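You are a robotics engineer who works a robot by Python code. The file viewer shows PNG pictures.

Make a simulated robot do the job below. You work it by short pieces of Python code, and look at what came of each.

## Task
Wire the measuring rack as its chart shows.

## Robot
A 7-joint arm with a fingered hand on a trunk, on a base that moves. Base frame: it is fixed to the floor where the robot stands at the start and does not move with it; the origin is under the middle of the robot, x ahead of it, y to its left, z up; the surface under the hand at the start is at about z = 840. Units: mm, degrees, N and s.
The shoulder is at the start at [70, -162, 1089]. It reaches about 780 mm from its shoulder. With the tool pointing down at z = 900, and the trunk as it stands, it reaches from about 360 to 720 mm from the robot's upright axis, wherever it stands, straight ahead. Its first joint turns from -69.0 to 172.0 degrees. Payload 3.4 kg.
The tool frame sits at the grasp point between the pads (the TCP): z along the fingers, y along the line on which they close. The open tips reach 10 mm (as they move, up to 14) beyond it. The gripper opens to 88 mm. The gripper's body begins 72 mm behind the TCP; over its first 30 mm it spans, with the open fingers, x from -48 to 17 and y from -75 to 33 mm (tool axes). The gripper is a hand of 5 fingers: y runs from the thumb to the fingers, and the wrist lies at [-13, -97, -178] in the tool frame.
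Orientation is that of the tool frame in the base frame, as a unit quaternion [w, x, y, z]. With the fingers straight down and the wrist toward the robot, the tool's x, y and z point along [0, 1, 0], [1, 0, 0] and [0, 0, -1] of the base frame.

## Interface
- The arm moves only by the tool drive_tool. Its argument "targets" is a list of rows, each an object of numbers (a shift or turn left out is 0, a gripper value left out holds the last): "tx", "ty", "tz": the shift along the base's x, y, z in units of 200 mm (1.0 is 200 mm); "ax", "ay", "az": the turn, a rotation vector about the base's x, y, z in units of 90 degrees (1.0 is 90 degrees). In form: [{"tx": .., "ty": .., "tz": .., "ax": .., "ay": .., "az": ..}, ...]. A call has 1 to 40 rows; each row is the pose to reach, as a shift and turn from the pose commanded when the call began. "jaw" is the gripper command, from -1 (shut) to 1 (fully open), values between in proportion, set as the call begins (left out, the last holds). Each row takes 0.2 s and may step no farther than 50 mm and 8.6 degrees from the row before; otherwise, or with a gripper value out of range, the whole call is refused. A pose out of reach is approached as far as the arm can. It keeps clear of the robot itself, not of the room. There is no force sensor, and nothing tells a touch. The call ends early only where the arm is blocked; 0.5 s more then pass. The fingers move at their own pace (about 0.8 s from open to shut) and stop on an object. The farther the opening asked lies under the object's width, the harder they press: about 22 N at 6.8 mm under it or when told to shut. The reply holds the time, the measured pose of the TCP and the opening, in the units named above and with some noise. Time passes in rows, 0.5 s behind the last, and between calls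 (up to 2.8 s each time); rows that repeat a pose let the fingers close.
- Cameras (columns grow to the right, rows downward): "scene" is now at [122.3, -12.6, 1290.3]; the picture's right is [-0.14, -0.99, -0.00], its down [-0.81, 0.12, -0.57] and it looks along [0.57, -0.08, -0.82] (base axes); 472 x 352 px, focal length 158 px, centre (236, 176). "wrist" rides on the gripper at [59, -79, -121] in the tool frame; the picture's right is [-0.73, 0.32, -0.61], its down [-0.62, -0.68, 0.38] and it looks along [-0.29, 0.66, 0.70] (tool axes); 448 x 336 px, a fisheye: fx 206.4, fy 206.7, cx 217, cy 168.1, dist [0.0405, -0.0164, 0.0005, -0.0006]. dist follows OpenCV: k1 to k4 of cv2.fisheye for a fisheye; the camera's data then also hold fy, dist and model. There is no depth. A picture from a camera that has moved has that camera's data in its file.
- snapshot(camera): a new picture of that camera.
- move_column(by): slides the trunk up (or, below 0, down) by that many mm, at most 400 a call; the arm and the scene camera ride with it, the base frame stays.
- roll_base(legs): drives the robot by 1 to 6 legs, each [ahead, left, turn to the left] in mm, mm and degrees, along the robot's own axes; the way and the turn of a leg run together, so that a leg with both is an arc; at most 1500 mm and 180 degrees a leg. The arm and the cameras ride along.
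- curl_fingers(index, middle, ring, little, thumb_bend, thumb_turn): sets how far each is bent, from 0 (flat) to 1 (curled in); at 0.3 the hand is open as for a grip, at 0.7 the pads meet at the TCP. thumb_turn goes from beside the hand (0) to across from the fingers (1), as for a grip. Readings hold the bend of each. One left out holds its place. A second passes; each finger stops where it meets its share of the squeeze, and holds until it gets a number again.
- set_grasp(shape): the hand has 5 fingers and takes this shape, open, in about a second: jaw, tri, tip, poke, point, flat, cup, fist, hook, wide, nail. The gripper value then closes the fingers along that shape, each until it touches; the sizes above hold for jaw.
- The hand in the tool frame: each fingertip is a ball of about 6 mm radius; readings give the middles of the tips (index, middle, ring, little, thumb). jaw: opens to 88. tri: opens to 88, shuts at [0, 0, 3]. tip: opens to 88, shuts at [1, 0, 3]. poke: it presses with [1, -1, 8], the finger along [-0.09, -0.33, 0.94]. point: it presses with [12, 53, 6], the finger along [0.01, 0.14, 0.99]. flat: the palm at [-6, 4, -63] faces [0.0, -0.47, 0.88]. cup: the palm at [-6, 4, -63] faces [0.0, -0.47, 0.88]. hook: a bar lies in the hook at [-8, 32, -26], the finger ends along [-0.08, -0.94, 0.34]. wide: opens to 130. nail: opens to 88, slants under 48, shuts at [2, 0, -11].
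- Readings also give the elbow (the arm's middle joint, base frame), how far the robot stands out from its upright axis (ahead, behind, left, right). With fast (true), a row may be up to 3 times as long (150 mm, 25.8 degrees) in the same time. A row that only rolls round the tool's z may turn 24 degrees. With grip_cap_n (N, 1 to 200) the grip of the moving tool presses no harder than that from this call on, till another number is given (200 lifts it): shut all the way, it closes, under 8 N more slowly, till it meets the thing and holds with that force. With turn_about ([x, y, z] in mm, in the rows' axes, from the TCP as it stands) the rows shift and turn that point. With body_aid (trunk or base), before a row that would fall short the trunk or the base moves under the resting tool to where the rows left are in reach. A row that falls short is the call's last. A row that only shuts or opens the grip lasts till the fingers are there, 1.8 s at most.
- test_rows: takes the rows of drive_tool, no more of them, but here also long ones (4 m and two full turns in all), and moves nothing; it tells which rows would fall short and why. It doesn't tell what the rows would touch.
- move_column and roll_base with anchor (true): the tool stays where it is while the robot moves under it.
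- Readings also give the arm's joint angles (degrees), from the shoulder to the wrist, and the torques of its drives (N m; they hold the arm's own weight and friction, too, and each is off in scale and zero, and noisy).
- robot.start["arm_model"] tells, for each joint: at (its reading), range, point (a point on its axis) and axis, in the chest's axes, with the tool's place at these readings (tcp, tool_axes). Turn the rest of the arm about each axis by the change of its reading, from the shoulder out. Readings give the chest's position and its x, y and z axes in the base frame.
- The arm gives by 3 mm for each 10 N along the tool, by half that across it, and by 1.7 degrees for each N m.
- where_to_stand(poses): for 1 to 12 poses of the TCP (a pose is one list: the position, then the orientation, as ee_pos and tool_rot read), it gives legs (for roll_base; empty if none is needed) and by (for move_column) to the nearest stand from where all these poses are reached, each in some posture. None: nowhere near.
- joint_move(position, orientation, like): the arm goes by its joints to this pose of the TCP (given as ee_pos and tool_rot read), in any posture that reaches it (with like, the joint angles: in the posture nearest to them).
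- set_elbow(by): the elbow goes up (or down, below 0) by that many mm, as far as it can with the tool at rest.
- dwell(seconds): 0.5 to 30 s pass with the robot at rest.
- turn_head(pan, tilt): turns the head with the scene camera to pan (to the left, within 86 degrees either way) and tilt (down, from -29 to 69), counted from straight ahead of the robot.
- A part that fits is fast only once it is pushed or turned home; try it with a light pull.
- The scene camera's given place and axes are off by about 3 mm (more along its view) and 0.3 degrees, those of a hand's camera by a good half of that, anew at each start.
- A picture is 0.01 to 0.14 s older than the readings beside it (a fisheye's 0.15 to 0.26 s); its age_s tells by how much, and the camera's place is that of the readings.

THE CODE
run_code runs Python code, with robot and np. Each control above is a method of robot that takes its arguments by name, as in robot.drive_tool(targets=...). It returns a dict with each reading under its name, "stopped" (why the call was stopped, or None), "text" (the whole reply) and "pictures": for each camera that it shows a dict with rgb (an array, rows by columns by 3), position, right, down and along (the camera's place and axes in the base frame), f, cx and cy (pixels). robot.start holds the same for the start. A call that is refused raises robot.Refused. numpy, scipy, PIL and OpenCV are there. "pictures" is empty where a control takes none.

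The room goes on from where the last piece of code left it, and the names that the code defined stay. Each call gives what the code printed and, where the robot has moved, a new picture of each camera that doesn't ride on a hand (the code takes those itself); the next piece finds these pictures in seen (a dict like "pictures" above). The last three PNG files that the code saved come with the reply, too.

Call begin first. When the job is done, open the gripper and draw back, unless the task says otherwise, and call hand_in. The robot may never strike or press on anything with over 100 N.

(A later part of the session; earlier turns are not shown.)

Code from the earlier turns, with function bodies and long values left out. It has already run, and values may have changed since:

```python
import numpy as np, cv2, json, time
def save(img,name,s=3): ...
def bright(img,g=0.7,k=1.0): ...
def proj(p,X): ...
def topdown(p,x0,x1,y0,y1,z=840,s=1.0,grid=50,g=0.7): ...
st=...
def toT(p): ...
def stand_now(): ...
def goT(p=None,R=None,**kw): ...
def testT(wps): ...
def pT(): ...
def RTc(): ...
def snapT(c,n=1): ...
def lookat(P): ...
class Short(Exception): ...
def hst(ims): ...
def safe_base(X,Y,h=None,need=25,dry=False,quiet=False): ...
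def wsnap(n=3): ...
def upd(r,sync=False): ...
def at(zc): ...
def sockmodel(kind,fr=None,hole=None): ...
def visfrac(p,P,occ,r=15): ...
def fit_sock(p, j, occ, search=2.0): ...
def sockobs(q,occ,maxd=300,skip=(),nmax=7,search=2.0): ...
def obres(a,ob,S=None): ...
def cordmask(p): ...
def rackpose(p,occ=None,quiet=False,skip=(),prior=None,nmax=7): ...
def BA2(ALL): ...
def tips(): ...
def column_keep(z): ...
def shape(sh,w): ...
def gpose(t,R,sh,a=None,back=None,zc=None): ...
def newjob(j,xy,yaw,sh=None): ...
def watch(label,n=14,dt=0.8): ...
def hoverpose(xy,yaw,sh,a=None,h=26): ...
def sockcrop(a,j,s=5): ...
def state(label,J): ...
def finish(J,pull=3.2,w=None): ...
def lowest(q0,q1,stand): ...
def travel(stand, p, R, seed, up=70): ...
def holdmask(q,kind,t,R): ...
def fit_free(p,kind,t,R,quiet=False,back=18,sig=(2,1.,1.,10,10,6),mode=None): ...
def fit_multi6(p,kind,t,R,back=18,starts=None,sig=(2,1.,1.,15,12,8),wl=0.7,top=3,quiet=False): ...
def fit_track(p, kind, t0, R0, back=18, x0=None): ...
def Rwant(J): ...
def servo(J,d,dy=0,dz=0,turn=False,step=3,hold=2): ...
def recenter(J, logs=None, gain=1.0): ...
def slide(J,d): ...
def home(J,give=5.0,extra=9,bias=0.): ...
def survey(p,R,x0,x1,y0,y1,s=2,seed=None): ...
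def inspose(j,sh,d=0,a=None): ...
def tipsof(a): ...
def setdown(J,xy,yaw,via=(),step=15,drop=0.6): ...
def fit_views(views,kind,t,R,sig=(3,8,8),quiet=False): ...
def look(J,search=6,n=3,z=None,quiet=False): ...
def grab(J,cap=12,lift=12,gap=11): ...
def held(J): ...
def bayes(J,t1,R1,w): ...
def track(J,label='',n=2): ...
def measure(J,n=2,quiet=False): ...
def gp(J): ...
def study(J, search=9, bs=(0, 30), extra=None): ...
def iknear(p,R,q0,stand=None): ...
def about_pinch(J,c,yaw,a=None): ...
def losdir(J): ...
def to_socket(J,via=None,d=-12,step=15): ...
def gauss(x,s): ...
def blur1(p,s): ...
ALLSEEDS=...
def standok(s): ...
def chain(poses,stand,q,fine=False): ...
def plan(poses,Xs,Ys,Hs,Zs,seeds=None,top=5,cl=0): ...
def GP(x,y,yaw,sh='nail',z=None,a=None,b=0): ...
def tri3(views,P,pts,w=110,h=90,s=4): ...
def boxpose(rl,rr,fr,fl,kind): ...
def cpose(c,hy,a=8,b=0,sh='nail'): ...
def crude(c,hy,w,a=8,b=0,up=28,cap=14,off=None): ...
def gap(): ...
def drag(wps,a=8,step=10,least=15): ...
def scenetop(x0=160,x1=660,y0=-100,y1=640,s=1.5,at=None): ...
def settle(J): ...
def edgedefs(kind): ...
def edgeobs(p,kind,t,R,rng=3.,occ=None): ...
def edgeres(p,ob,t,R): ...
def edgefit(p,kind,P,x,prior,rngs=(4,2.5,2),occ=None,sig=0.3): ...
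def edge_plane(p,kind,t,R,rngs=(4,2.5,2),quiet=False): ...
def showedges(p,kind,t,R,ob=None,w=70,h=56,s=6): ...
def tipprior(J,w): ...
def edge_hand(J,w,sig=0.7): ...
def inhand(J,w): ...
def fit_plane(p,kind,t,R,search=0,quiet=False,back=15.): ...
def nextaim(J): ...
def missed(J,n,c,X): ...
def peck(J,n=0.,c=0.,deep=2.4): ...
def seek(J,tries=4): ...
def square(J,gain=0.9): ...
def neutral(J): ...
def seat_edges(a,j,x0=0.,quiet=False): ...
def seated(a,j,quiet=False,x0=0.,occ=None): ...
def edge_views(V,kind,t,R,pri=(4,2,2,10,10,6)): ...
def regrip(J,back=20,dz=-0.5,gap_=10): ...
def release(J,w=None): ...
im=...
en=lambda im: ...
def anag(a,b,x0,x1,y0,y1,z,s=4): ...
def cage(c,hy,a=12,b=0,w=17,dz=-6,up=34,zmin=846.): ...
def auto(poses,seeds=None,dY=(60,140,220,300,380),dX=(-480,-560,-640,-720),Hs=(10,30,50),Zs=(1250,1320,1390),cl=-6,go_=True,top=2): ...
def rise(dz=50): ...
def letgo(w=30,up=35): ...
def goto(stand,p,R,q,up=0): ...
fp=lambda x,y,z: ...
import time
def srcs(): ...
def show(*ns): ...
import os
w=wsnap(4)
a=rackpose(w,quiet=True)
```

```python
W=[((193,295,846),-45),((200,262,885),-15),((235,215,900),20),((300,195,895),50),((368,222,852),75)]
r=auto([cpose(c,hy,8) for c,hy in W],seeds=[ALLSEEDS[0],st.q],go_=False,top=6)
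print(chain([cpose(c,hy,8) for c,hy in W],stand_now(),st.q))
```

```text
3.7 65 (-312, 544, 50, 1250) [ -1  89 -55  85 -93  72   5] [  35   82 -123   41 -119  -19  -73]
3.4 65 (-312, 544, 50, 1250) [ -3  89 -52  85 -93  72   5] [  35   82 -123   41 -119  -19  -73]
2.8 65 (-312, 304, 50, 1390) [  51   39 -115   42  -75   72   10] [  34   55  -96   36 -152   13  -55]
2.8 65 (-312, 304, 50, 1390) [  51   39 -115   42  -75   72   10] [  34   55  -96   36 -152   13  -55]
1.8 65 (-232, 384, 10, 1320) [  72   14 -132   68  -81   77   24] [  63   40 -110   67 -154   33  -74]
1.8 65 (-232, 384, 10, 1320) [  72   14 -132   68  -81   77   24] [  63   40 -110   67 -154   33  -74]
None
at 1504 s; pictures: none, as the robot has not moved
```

```python
W=[((193,295,846),-38),((200,262,885),-15),((235,215,900),10),((300,195,895),35),((368,222,852),52)]
r=auto([cpose(c,hy,8) for c,hy in W],seeds=[ALLSEEDS[0],st.q],go_=False,top=8,Hs=(10,30,50,70))
print(chain([cpose(c,hy,8) for c,hy in W],stand_now(),st.q))
```

```text
8.5 65 (-312, 304, 70, 1390) [ 32  62 -99  57 -78  63  11] [  15   63  -98   37 -129   17  -33]
8.2 65 (-312, 304, 70, 1390) [ 31  62 -98  57 -78  63  11] [  15   63  -97   37 -129   17  -33]
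7.2 65 (-392, 384, 70, 1250) [  0  87 -56  70 -81  73  -1] [ -10   80  -62   34  -69   16 -107]
6.7 65 (-312, 384, 70, 1320) [ 20  81 -88  80 -84  59  14] [  -7   80  -80   56 -155   15   -8]
6.7 65 (-312, 384, 70, 1320) [ 19  81 -88  80 -84  59  14] [  -7   80  -79   56 -155   15   -8]
6.1 65 (-392, 384, 70, 1250) [  3  87 -59  70 -81  73  -1] [  -9   80  -64   34  -68   16 -108]
5.1 65 (-312, 384, 70, 1250) [  4  94 -69  94 -83  62  17] [  13   95 -100   73 -159   17   -3]
5.0 65 (-312, 384, 70, 1250) [  2  94 -68  94 -83  62  17] [  12   95 -100   73 -159   17   -3]
None
at 1504 s; pictures: none, as the robot has not moved
```

```python
p0,R0=cpose(*W[0],8)
goto(r[0][2],p0,R0,r[0][3][0]); shape('nail',32)
goT(p0+[0,0,45],R0,step=25,hold=2,quiet=True)
w=wsnap(3); save(hst([cv2.resize(bright(w['rgb']),None,fx=1.6,fy=1.6),topdown(w,140,350,180,400,z=847,s=2.56,grid=20)]),'a.png',1)
```

```text
stand [-308.  302.   69. 1393.] tcp [194. 282. 952.] q [  44.   83. -100.   88.  -85.   72.   23.]
at 1518 s; pictures: scene, a.png
```

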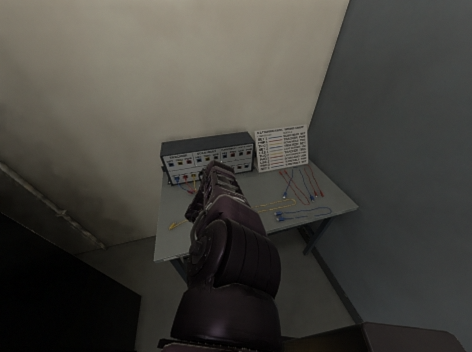

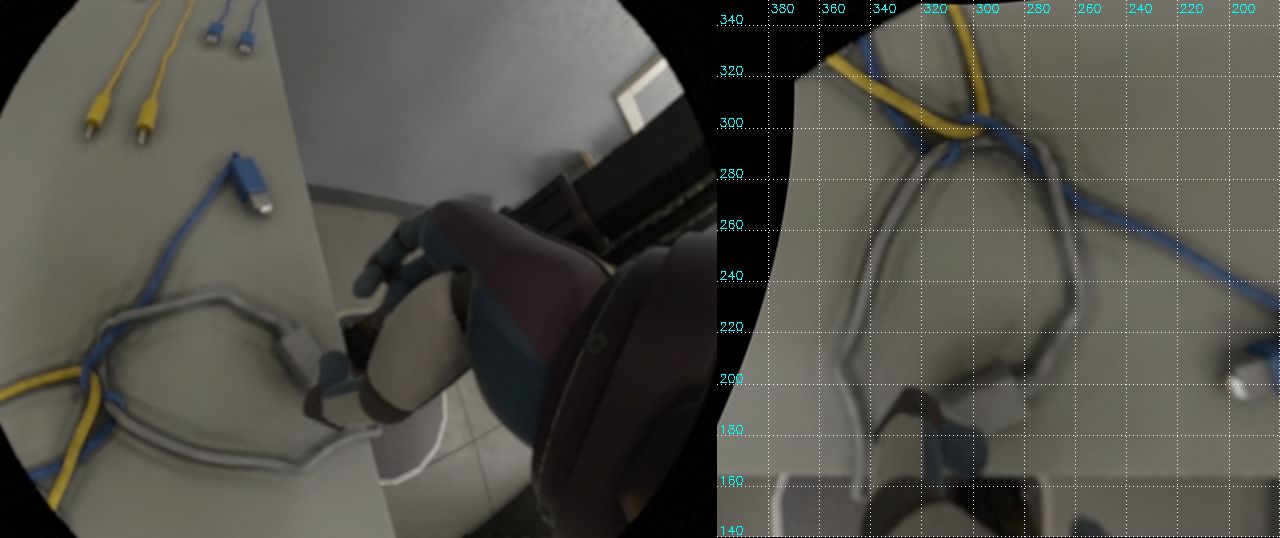

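```python
ims=crude((190.5,296,846.3),-42,38,a=8,up=22,cap=14,off=np.array([0,0,-1.]))
save(hst(ims),'a.png',1); print(gap())
```

```text
off [ 0.  0. -1.] ix [2.9, 7.0, -9.3] th [2.0, -17.7, -9.8] d 24.7 w 7.8
24.721448177645257
at 1525 s; pictures: scene, a.png
```

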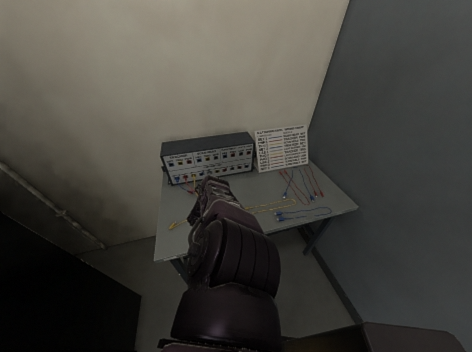

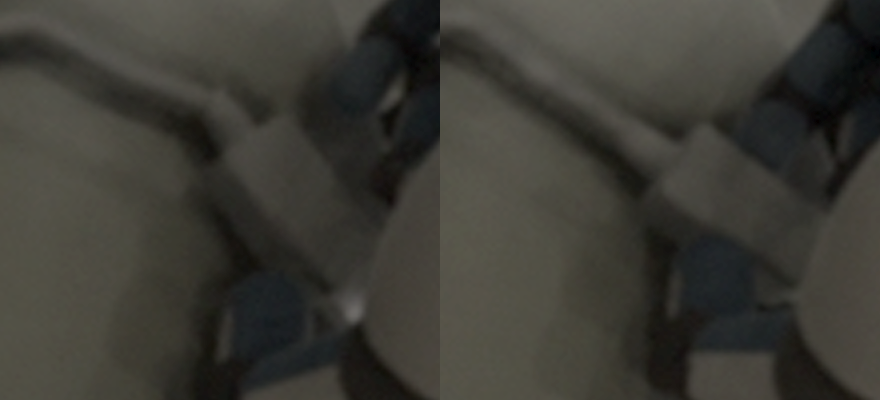

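```python
drag([((191,294,868),-40)]+W[1:4],a=8,step=12,least=18)
w=wsnap(2); save(bright(w['rgb']),'a.png',2)
```

```text
[191 294 868] gap 23.6 err [ 0.6 -0.1 -0.8]
[200 262 885] gap 24.0 err [ 1.  -0.2  0.2]
[235 215 900] gap 24.0 err [ 0.5  0.1 -0.8]
[300 195 895] gap 24.7 err [1.5 0.1 0.6]
at 1531 s; pictures: scene, a.png
```

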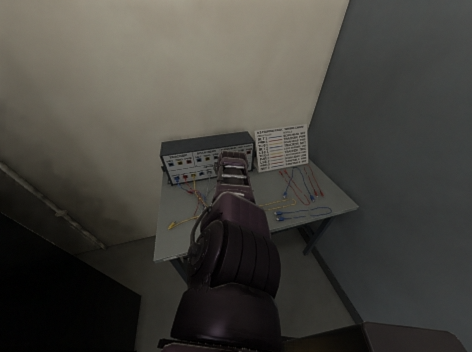

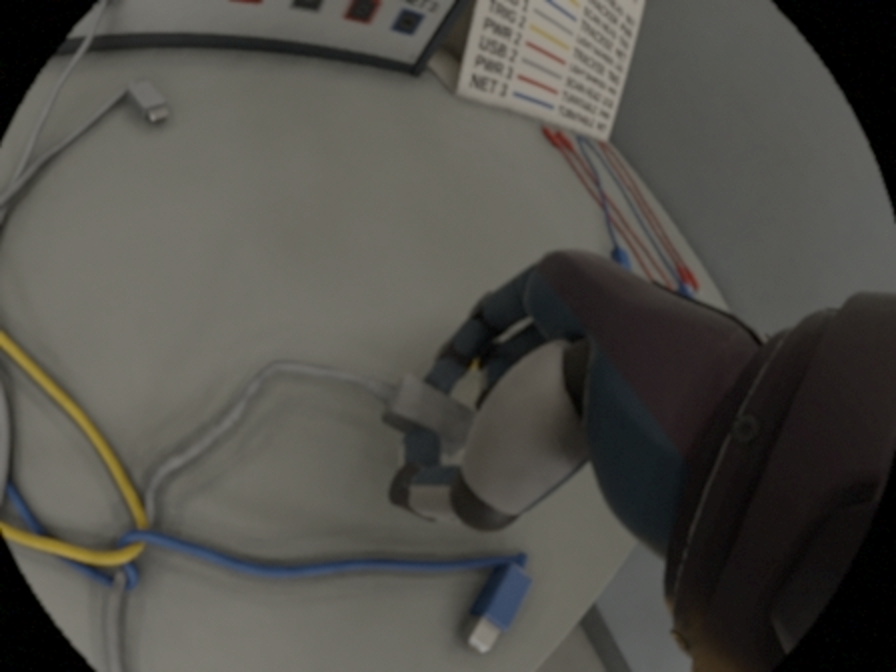

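```python
drag([((335,170,890),45),((350,105,890),50)],a=8,step=10,least=18)
w=wsnap(2); save(hst([cv2.resize(bright(w['rgb']),None,fx=1.6,fy=1.6),topdown(w,140,480,60,420,z=846,s=1.58,grid=20)]),'a.png',1)
```

```text
[335 170 890] gap 24.7 err [ 0.9  1.4 -2. ]
[350 105 890] gap 24.1 err [ 1.9 -0.6 -1. ]
at 1536 s; pictures: scene, a.png
```

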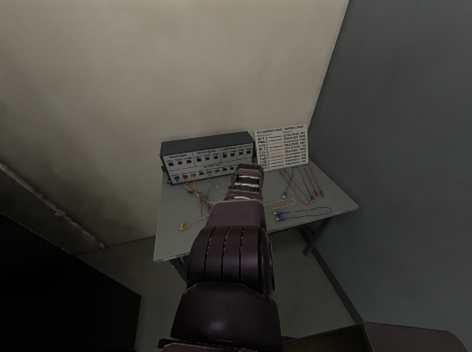

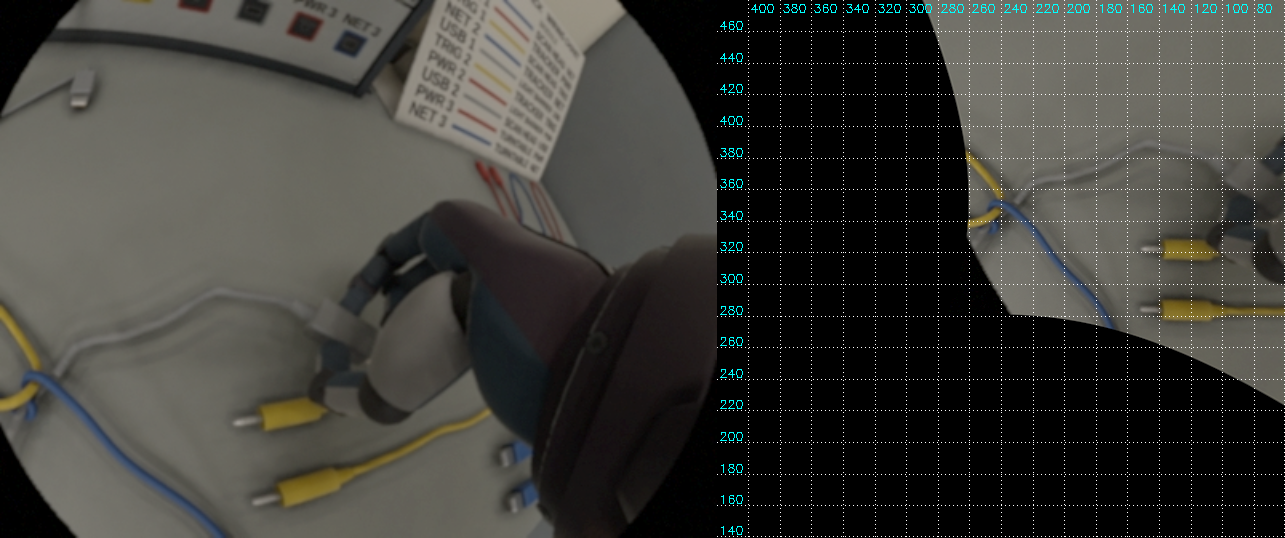

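```python
try:
    drag([((310,110,910),47),((260,95,910),45),((215,75,910),45)],a=8,step=10,least=18)
except Short as e: print(e)
print(st.last['joint torques'])
w=wsnap(2); save(hst([cv2.resize(bright(w['rgb']),None,fx=1.6,fy=1.6),scenetop(140,660,0,620,s=1.03)]),'a.png',1)
```

```text
[310 110 910] gap 23.6 err [0.9 1.  0. ]
PRETEST would fall short: row 6 (row 6: joint 5 at its end (1 is at the shoulder); short by 5.0 mm and 0.0 degrees; another posture of the arm reaches the last pose; with body_aid the robot looks for a place from which the rows are in reach)
[-0.52, 6.57, -0.18, -2.01, -0.03, 0.4, 0.06]
at 1538 s; pictures: scene, a.png
```

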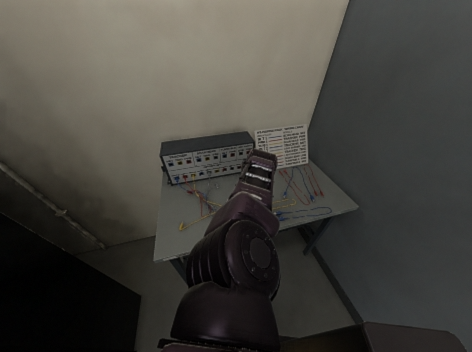

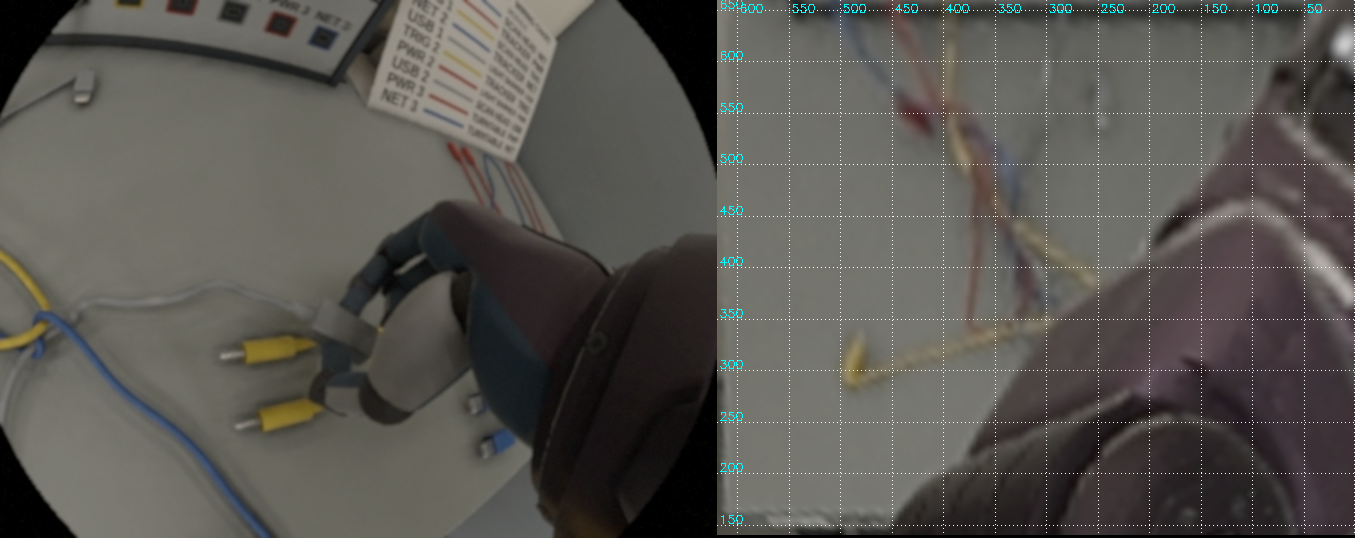

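```python
s=stand_now(); safe_base(s[0]-85,s[1]-25,s[2],quiet=True,need=15)
print(stand_now(),pT(),gap(),st.last['joint torques'])
w=wsnap(2); save(hst([cv2.resize(bright(w['rgb']),None,fx=1.6,fy=1.6),topdown(w,140,480,60,420,z=846,s=1.58,grid=20)]),'a.png',1)
```

```text
[-389.22  272.95   69.16 1390.5 ] [232.07  80.19 897.5 ] 23.894141541390436 [-1.7, 6.67, 0.01, -1.42, -0.02, 0.61, 0.07]
at 1541 s; pictures: scene, a.png
```

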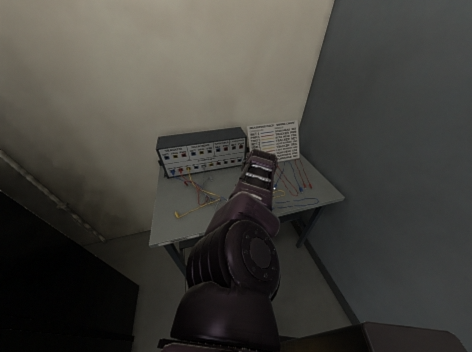

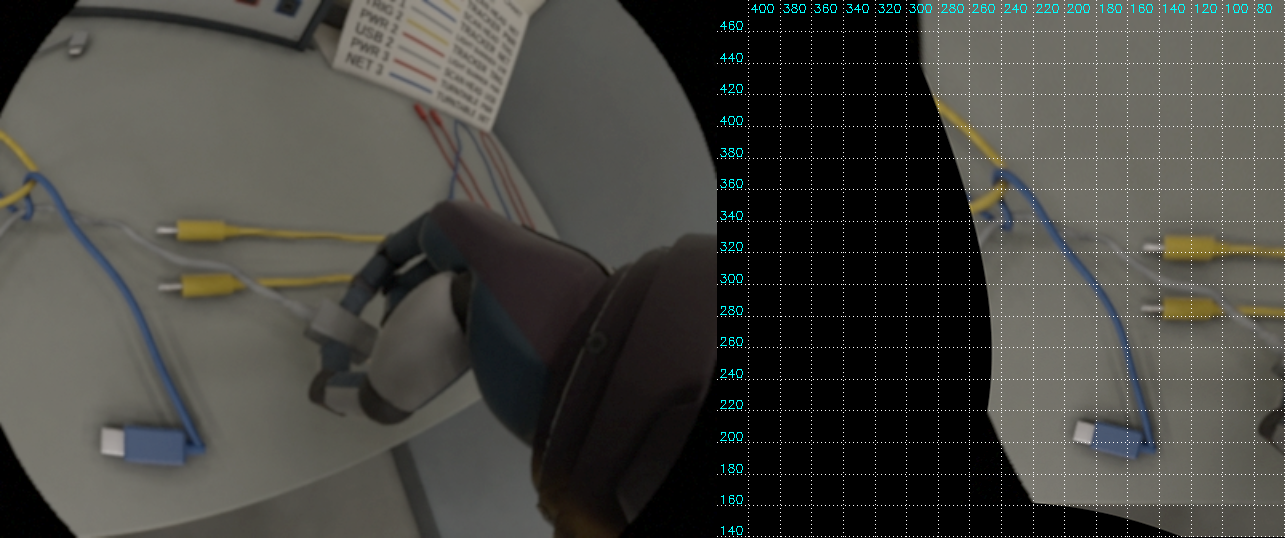

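```python
rise(25)
s=stand_now(); safe_base(s[0]-85,s[1]-100,s[2],quiet=True,need=15)
print(stand_now(),pT(),gap(),st.last['joint torques'])
w=wsnap(2); sc=snapT('scene',3); save(hst([cv2.resize(bright(w['rgb']),None,fx=1.8,fy=1.8),cv2.resize(bright(sc['rgb'][90:300,100:320]),None,fx=2.88,fy=2.88,interpolation=cv2.INTER_CUBIC)]),'a.png',1)
```

```text
[-473.76  168.15   69.18 1389.9 ] [147.39 -24.42 924.2 ] 23.778982316322956 [-3.15, 5.72, 2.87, 0.82, -0.43, 0.01, -0.02]
at 1553 s; pictures: scene, a.png
```

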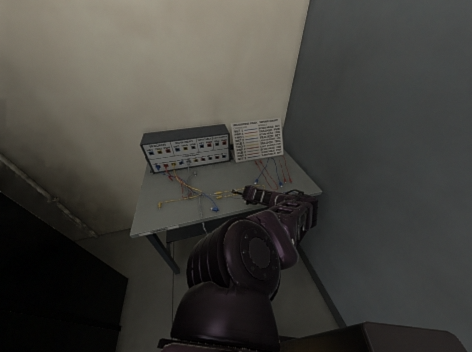

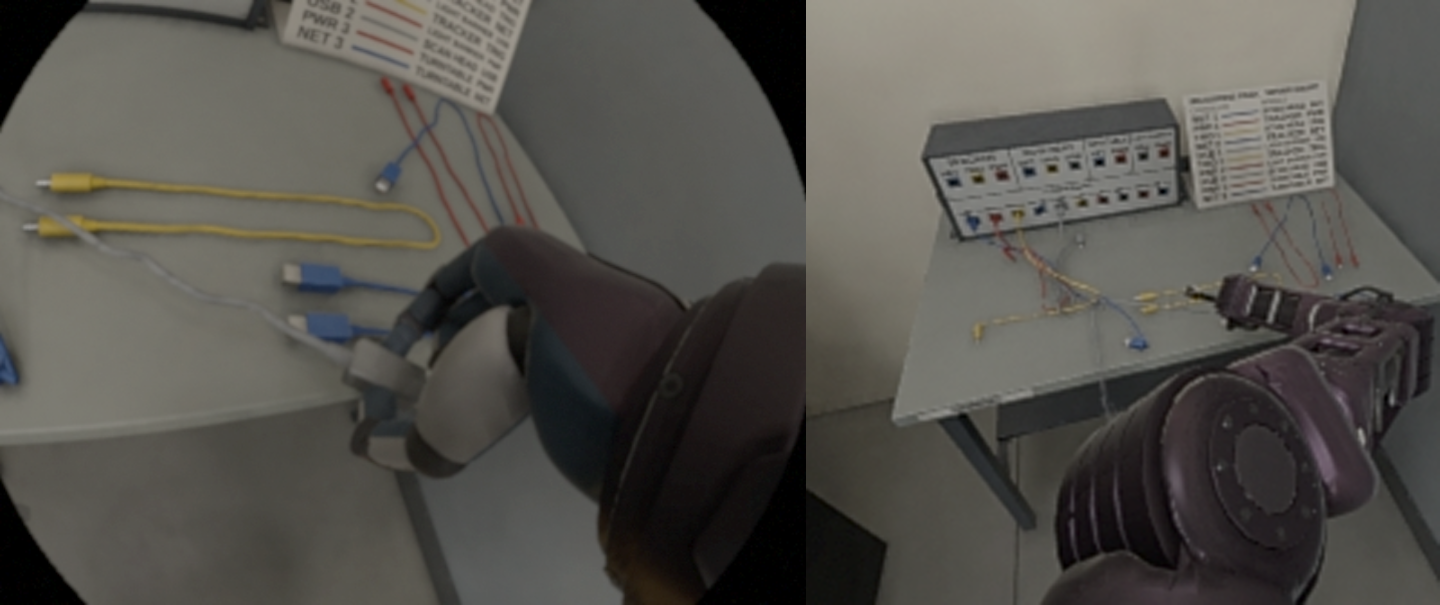

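```python
upd(robot.move_column(by=50),True); rise(40)
s=stand_now(); safe_base(s[0]+60,s[1]-160,s[2],quiet=True,need=15)
print(stand_now(),pT(),gap(),st.last['joint torques'],st.q.round())
lookat((330,200,840))
w=wsnap(2); sc=snapT('scene',3); save(hst([cv2.resize(bright(w['rgb']),None,fx=1.8,fy=1.8),cv2.resize(bright(sc['rgb'][80:270,130:330]),None,fx=3.18,fy=3.18,interpolation=cv2.INTER_CUBIC)]),'a.png',1)
```

```text
[-403.15    2.02   69.29 1441.  ] [ 218.31 -191.72 1012.9 ] 24.749343425634546 [-4.29, 4.04, 3.31, 1.14, -0.7, 0.11, 0.09] [ -60.   40.   45.   84. -155.   52.  -84.]
at 1560 s; pictures: scene, a.png
```

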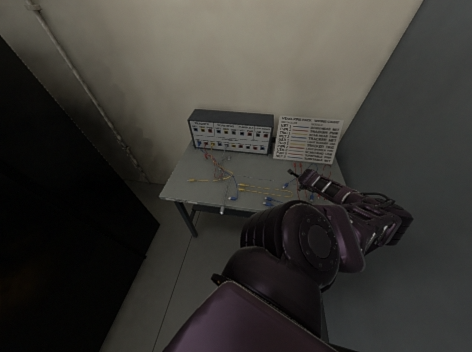

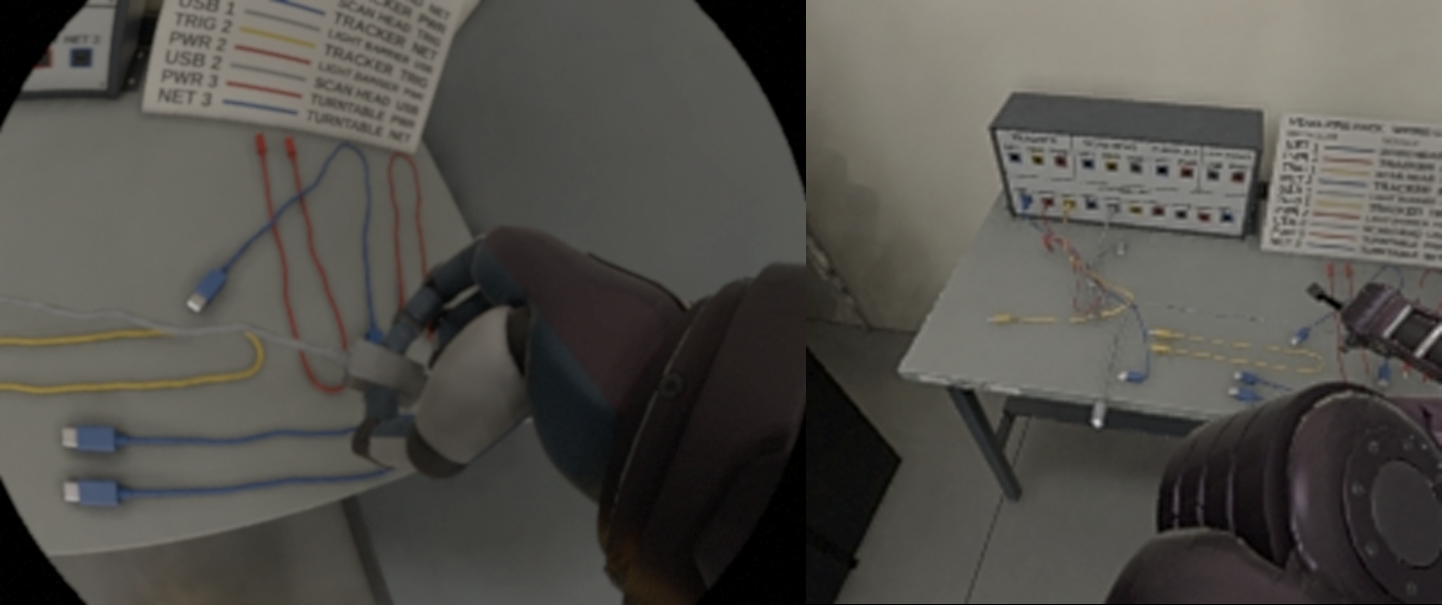

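```python
print(toT(np.array(st.last['elbow'])))
s=stand_now(); safe_base(s[0]-110,s[1]-110,s[2],quiet=True,need=15)
print(stand_now(),pT(),gap(),st.last['joint torques'],st.q.round())
lookat((330,200,840))
def scn(P,half=200,s=3,n=3):
    sc=snapT('scene',n); u=proj(sc,np.array([P],float))[0]; d=np.linalg.norm(np.array(P)-sc['position']); h=int(half*158/d)
    x0,y0=int(max(u[0]-h*1.3,0)),int(max(u[1]-h,0)); im=bright(sc['rgb'][y0:y0+2*h,x0:x0+int(2.6*h)]); k=600/im.shape[0]
    return cv2.resize(im,None,fx=k,fy=k,interpolation=cv2.INTER_CUBIC)
w=wsnap(2); save(hst([cv2.resize(bright(w['rgb']),None,fx=1.786,fy=1.786),scn((350,230,840),260)]),'a.png',1)
```

```text
[ -97.73 -231.65 1309.5 ]
[-509.69 -115.75   69.29 1440.7 ] [ 112.84 -308.6  1013.4 ] 24.875891943807765 [-3.35, 4.74, 3.13, 1.29, -0.52, -0.06, 0.05] [ -60.   40.   45.   84. -155.   52.  -84.]
at 1564 s; pictures: scene, a.png
```

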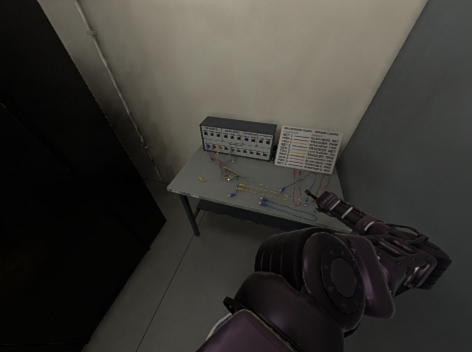

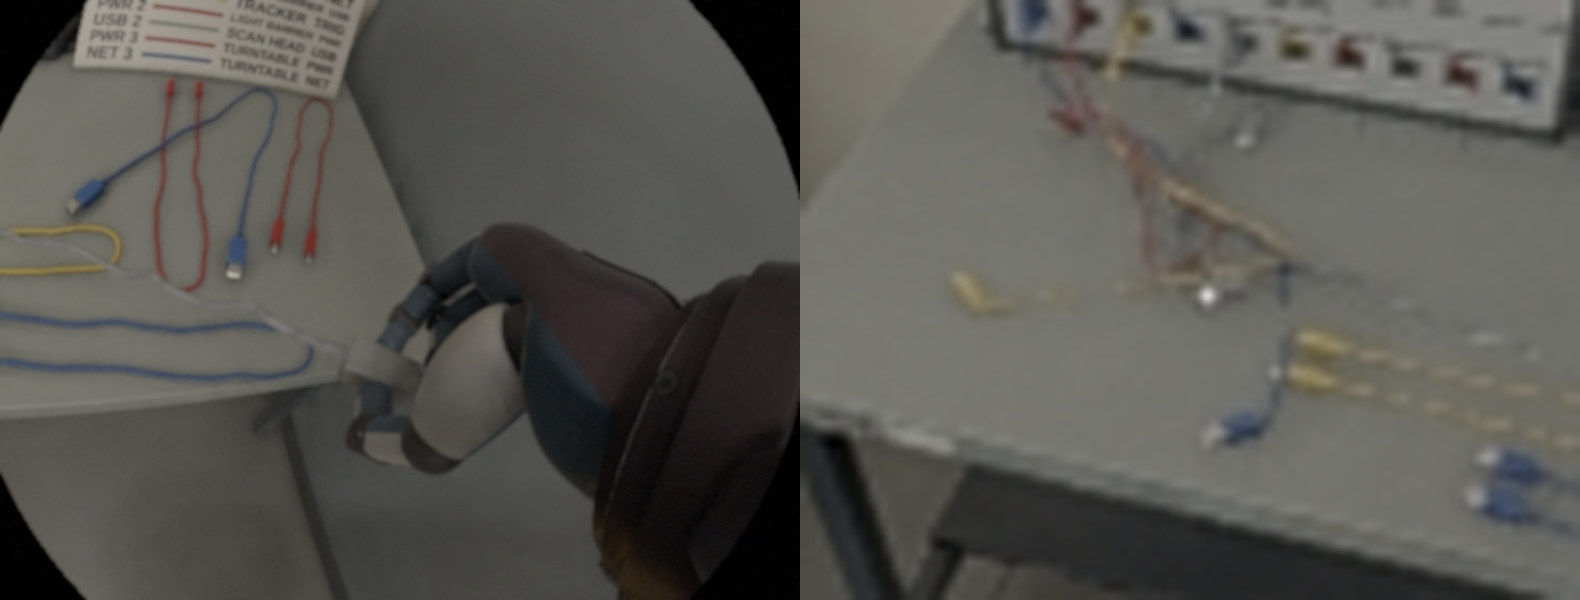

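```python
s=stand_now(); safe_base(s[0]-45,s[1]-45,s[2],quiet=True,need=15)
print(stand_now(),pT(),gap(),st.last['joint torques'],toT(st.mp-st.p))
w=wsnap(2); save(hst([cv2.resize(bright(w['rgb']),None,fx=1.786,fy=1.786),scn((350,230,840),260,n=4)]),'a.png',1)
```

```text
[-550.99 -165.29   69.31 1442.  ] [  71.19 -357.89 1012.9 ] 24.875891943807765 [-4.1, 4.66, 3.28, 0.92, -0.57, 0.07, 0.05] [0. 0. 0.]
at 1566 s; pictures: scene, a.png
```

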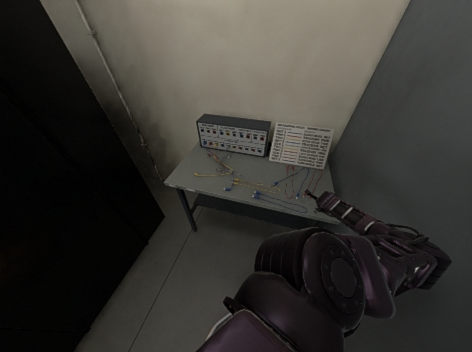

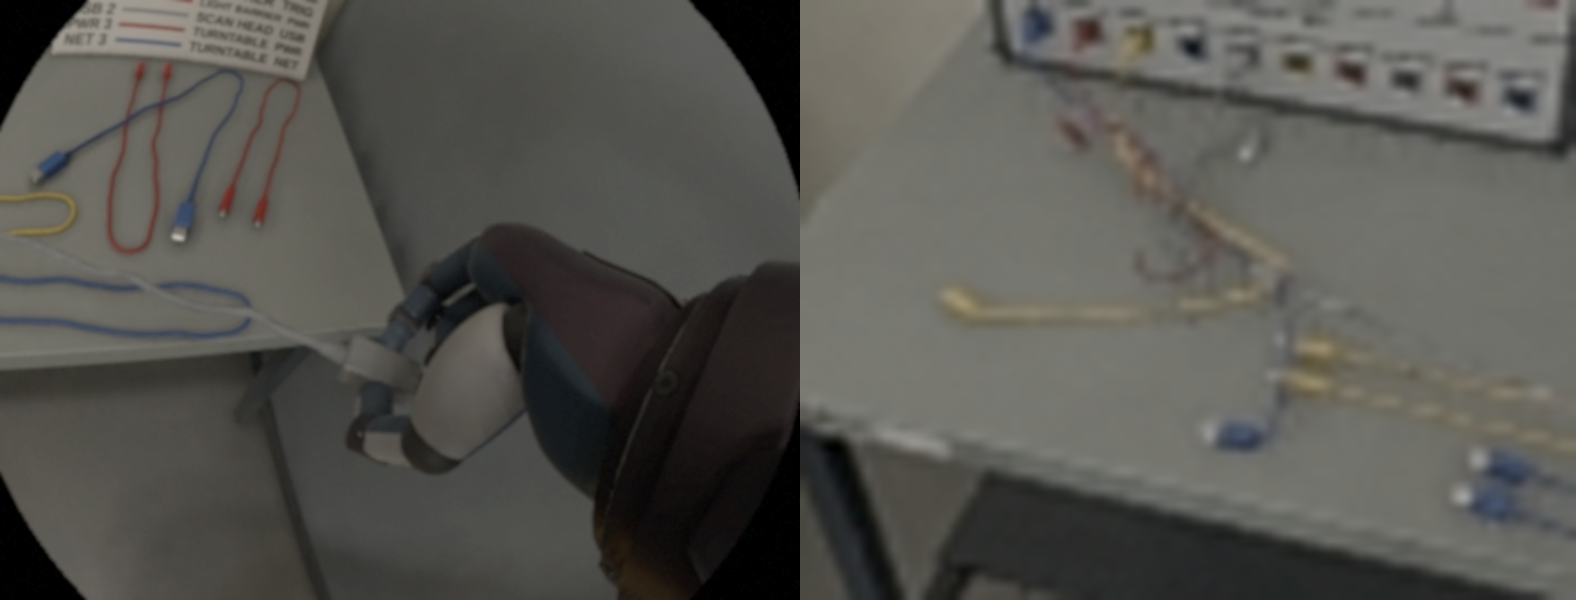

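```python
s=stand_now(); safe_base(s[0]-20,s[1]-42,s[2],quiet=True,need=15)
print(stand_now(),pT(),gap(),st.last['joint torques'],toT(np.array(st.last['elbow'])))
w=wsnap(2); save(hst([cv2.resize(bright(w['rgb']),None,fx=1.786,fy=1.786),scn((350,230,840),260,n=4)]),'a.png',1)
```

```text
[-565.73 -208.77   69.33 1441.5 ] [  56.1  -401.13 1013.2 ] 23.623928547132035 [-4.37, 4.16, 3.18, 0.72, -0.69, 0.41, 0.05] [-259.7  -444.77 1311.5 ]
at 1570 s; pictures: scene, a.png
```

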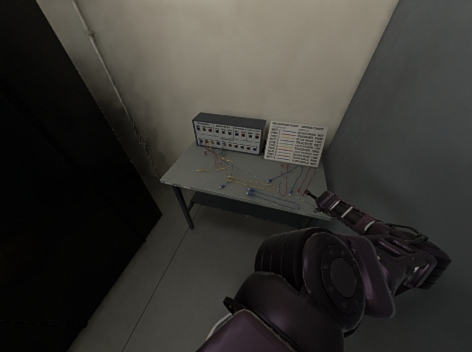

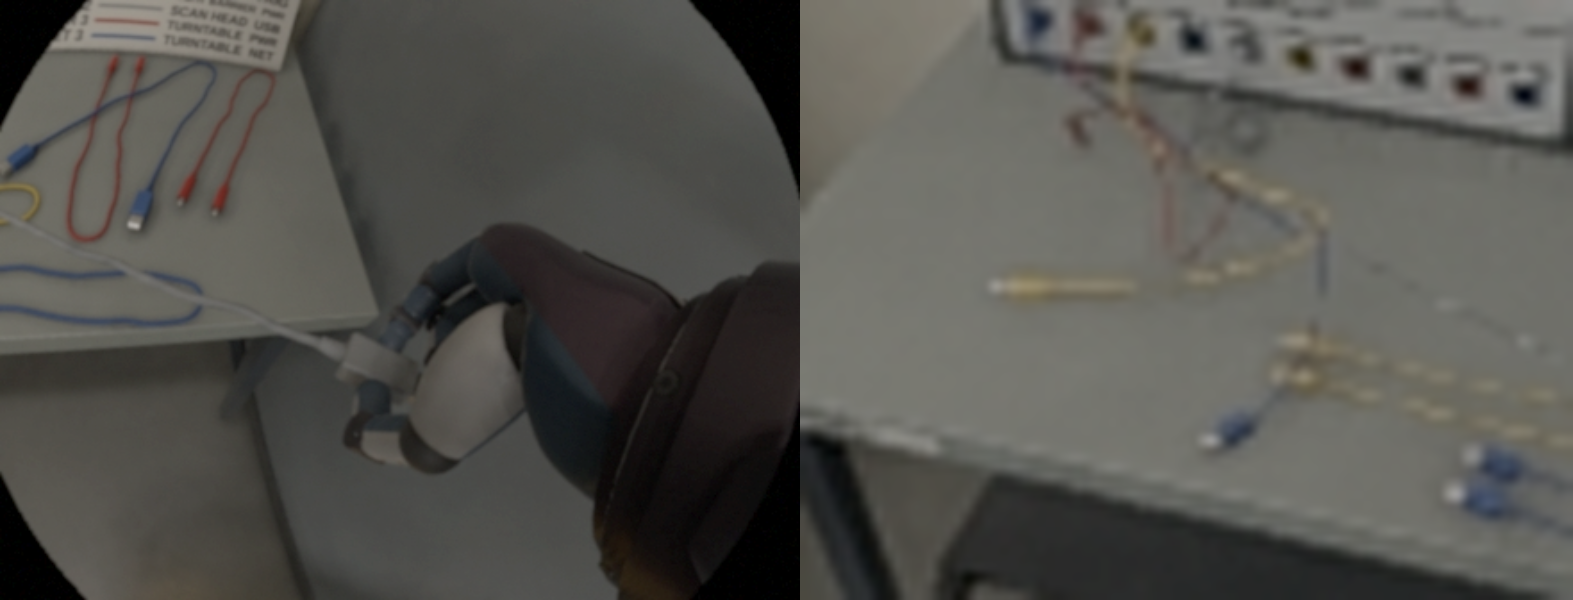

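```python
def tq(n=3):
    v=[]
    for i in range(n): upd(robot.snapshot(camera='wrist'),True); v.append(st.last['joint torques'])
    return np.mean(v,0).round(2)
s=stand_now(); safe_base(s[0]-70,s[1]-5,s[2],quiet=True,need=15)
print(stand_now(),pT(),gap(),st.last['joint torques'])
w=wsnap(2); save(hst([cv2.resize(bright(w['rgb']),None,fx=1.786,fy=1.786),scn((350,230,840),260,n=4)]),'a.png',1)
```

```text
[-632.69 -211.32   69.31 1440.  ] [  -9.5  -404.46 1014.6 ] 25.858654257327473 [-3.12, 5.31, 3.08, 1.02, -0.39, -0.21, 0.06]
at 1576 s; pictures: scene, a.png
```

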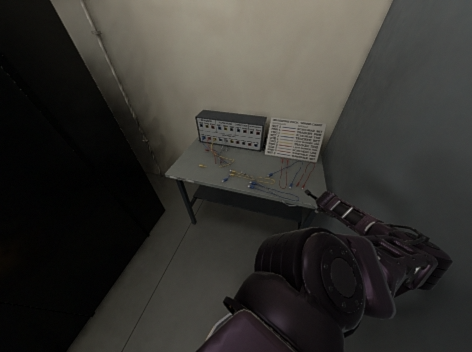

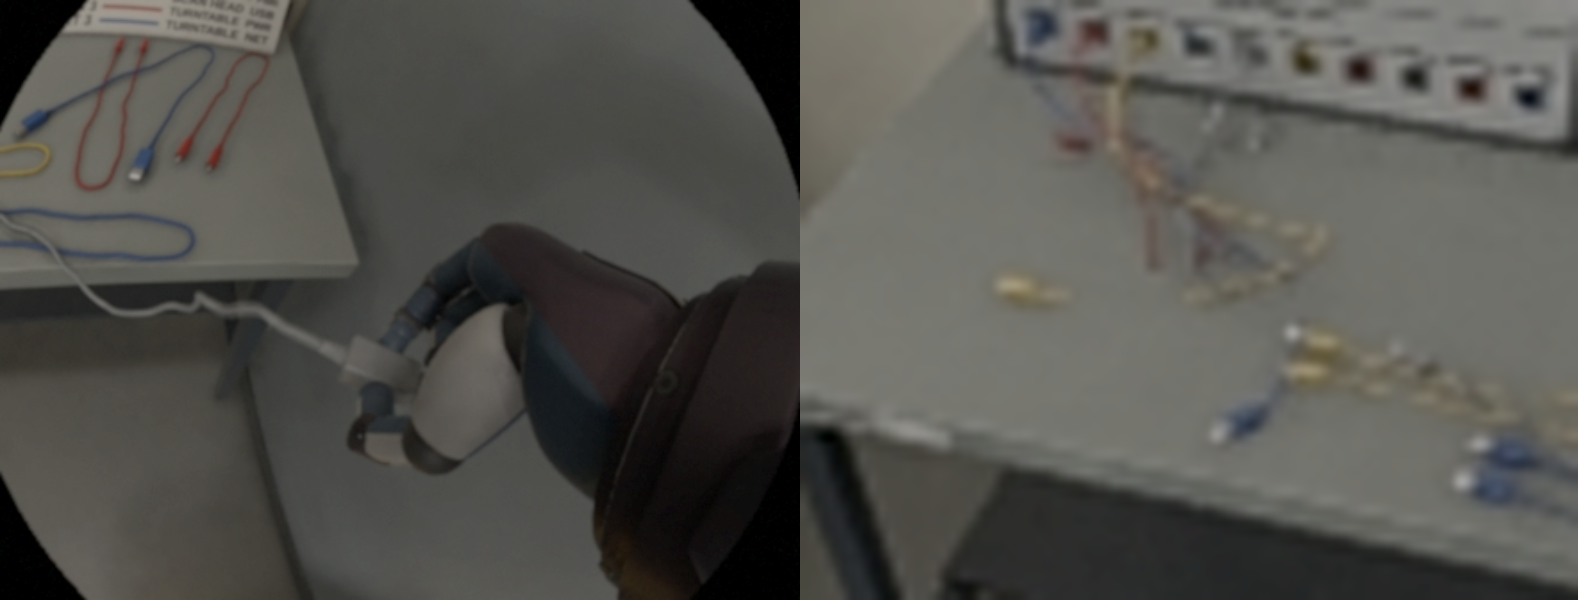

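```python
show('rise')
print(testT(pT()+[0,0,200],RTc()) if False else '')
rise(120)
print(st.q.round(),pT())
s=stand_now(); safe_base(s[0]+200,s[1]+170,s[2],quiet=True,need=15)
print(stand_now(),pT(),gap(),st.q.round())
lookat((330,100,840))
w=wsnap(2); save(hst([cv2.resize(bright(w['rgb']),None,fx=1.786,fy=1.786),scn((350,100,840),260,n=4)]),'a.png',1)
```

```text
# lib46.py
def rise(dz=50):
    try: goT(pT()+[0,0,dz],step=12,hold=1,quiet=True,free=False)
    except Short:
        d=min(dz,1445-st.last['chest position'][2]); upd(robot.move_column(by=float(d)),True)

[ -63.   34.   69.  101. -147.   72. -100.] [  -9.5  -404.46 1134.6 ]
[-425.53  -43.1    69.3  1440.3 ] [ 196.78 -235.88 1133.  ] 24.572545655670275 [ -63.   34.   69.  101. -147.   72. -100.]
at 1582 s; pictures: scene, a.png
```

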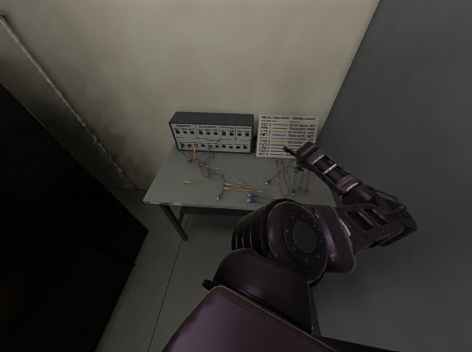

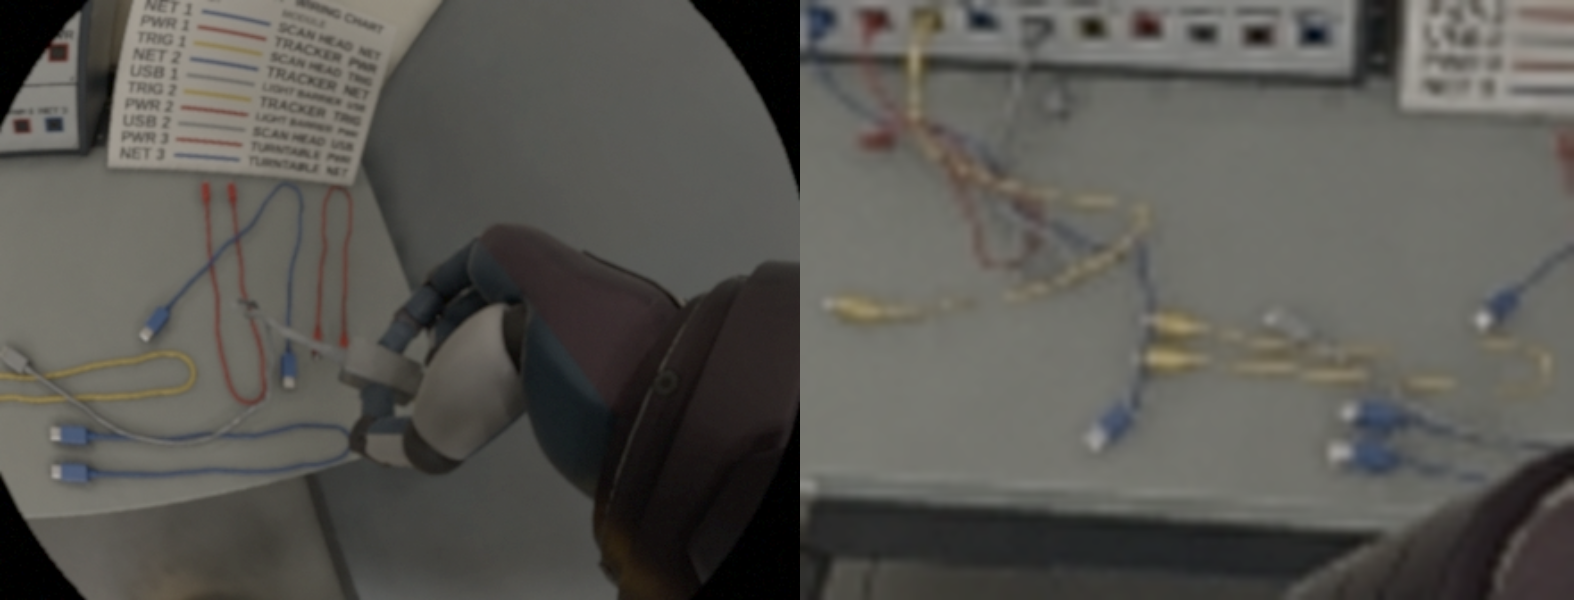

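```python
am=robot.start['arm_model']
print([ (j['range']) for j in (am['joints'] if isinstance(am,dict) and 'joints' in am else am)] )
show('chain','iknear','ikT','ik_chest','jmoveq','standok'); print(ALLSEEDS)
```

```text
Traceback (most recent call last):
  File "code252", line 2, in <module>
    print([ (j['range']) for j in (am['joints'] if isinstance(am,dict) and 'joints' in am else am)] )
             ~^^^^^^^^^
TypeError: string indices must be integers, not 'str'
at 1582 s; pictures: none, as the robot has not moved
```

```python
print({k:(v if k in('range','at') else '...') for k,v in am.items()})
show('chain','iknear','ikT','ik_chest','jmoveq','standok'); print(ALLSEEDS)
```

```text
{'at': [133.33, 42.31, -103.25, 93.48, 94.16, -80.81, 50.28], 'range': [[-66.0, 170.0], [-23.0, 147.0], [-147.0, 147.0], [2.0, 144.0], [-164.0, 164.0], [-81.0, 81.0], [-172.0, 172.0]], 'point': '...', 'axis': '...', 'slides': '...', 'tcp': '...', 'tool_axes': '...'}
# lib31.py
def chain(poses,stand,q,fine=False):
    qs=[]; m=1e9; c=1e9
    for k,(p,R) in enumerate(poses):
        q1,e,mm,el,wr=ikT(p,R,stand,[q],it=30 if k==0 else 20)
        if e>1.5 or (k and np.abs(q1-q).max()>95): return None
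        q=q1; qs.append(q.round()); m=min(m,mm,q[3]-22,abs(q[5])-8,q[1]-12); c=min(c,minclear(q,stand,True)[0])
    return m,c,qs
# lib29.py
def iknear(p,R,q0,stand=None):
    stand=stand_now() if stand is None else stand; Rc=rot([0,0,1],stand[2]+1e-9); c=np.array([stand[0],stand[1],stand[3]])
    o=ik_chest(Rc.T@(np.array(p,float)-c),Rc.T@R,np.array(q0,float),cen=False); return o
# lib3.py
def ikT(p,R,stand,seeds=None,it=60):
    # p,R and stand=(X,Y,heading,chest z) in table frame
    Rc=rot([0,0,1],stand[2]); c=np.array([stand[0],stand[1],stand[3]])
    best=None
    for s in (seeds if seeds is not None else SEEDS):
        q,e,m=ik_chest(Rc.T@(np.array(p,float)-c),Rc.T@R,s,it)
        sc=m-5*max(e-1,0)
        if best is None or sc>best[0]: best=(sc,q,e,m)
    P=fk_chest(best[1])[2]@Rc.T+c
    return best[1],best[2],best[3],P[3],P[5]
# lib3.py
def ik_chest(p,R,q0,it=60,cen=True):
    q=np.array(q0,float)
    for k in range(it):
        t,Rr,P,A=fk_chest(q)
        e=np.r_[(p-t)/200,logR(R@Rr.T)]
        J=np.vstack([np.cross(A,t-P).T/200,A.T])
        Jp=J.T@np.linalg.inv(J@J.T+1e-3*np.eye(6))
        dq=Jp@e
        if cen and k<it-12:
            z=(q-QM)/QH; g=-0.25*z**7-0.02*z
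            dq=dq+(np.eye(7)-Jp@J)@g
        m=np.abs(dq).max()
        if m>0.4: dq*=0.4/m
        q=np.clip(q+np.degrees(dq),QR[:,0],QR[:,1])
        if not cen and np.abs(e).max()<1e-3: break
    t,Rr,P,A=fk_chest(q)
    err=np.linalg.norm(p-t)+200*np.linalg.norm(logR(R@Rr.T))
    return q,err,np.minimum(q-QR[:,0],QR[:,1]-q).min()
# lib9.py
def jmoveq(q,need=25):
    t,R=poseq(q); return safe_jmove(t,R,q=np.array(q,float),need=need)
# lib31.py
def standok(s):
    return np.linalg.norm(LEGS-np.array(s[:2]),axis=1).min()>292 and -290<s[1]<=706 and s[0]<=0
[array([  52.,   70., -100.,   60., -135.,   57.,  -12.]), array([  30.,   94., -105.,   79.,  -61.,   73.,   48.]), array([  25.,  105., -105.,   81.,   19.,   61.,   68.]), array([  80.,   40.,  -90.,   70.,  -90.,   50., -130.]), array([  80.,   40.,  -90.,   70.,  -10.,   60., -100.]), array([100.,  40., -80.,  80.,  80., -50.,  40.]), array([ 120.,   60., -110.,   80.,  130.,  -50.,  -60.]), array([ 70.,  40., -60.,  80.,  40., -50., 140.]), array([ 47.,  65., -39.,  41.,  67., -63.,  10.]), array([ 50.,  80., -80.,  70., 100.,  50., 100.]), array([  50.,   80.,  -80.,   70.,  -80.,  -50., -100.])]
at 1582 s; pictures: none, as the robot has not moved
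```

```python
NEG=[np.array(s,float) for s in ([40,70,-100,70,-130,-40,-90],[50,80,-80,70,-70,-50,-130],[30,90,-100,80,-140,50,-90],[-30,50,20,80,-120,50,-100],[52,70,-100,60,-135,57,-12],[0,80,-50,60,-60,40,-130])]
def negplan(poses,Xs,Ys,Hs,Zs,top=4,seeds=None):
    r=plan(poses,Xs,Ys,Hs,Zs,seeds or NEG,top=0,cl=-6)
    r=[a for a in r if -330<a[3][0][4]+a[3][0][6]<-30]
    seen_=set(); n=0
    for a in r:
        k=tuple((a[3][0]//35).astype(int))
        if k in seen_: continue
        seen_.add(k); print(a[0],a[1],a[2],a[3][0].astype(int),a[3][-1].astype(int)); n+=1
        if n>=top: break
    return r
t0=time.time()
for nm,(x,y,yaw) in dict(blue=(240,-56,83),grey=(335,18,60)).items():
    for a_ in (34,):
        print(nm,a_); p,R=GP(x,y,yaw,a=a_)
        r=negplan([(p+[0,0,60],R),(p,R)],(-480,-380,-280,-180,-80),(-250,-120,0,120,240),(20,50,80,110),(1180,1290,1400))
print(time.time()-t0)
```

```text
blue 34
34.0 42 (-380, -120, 80, 1290) [   7   96  -98   93  -43  -47 -128] [   2   85  -95   81  -43  -47 -126]
32.1 42 (-380, -120, 80, 1290) [ -15   96  -78   93  -42  -49 -125] [ -13   85  -77   81  -43  -46 -128]
30.9 42 (-380, -120, 80, 1180) [  -2  116  -91  109  -46  -45 -122] [  -6  105  -88  101  -44  -48 -125]
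30.7 42 (-380, -120, 80, 1180) [   6  116  -95  109  -46  -42 -126] [   0  105  -92  101  -44  -47 -127]
grey 34
33.1 42 (-380, 120, 80, 1180) [   0  105 -114   80  -54  -41  -82] [  -8   95 -108   72  -48  -43  -83]
32.6 42 (-280, 0, 80, 1400) [ -15   75  -73   76  -19  -48 -134] [  -9   62  -77   56  -23  -42 -132]
32.4 42 (-280, -250, 110, 1290) [ -33   96  -66   89    9  -40 -121] [ -25   83  -67   76   11  -40 -132]
31.8 42 (-280, -250, 110, 1290) [  -1   95  -94   89   10  -41 -127] [  -3   84  -92   76   11  -40 -128]
70.79042077064514
at 1582 s; pictures: none, as the robot has not moved
```

```python
t0=time.time()
for hy in (125,145):
    print(hy)
    r=negplan([cpose((440,-100,1080),hy,8),cpose((490,-100,848),hy,8)],(-280,-180,-80),(-220,-100,20),(60,85,110),(1300,1420),seeds=[NEG[0],NEG[1],NEG[5],np.array([7,96,-98,93,-43,-47,-128.])])
    if hy==125: r125=r
print(time.time()-t0)
```

```text
125
19.9 67 (-180, -100, 85, 1300) [  -2  122 -111   95  -92  -51 -119] [  -9   75 -108   42  -83  -48 -108]
19.5 67 (-180, -100, 85, 1300) [  19  127 -114   95 -107  -35 -116] [  -2   74 -120   42  -78  -50 -108]
19.4 67 (-80, -100, 85, 1300) [  -8  128 -113  120  -80  -59 -142] [  -8   85 -104   80  -65  -53 -144]
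17.2 67 (-80, -100, 85, 1420) [  -6  106 -109  110  -66  -60 -154] [ -10   58 -103   39  -70  -46 -129]
145
19.4 67 (-80, -100, 85, 1300) [   2  128 -116  111 -100  -58 -143] [  -4   82 -113   69  -81  -60 -142]
17.6 67 (-80, 20, 60, 1300) [   1  129  -92  108 -120  -45 -136] [   3   85  -90   64 -121  -41 -135]
14.1 67 (-80, -220, 85, 1300) [   1  133  -91  120  -89  -35 -144] [   1   88  -91   78  -84  -35 -149]
13.1 67 (-80, -100, 85, 1300) [  20  134 -119  111 -112  -43 -138] [   4   82 -122   69  -80  -61 -141]
9.85361647605896
at 1582 s; pictures: none, as the robot has not moved
```

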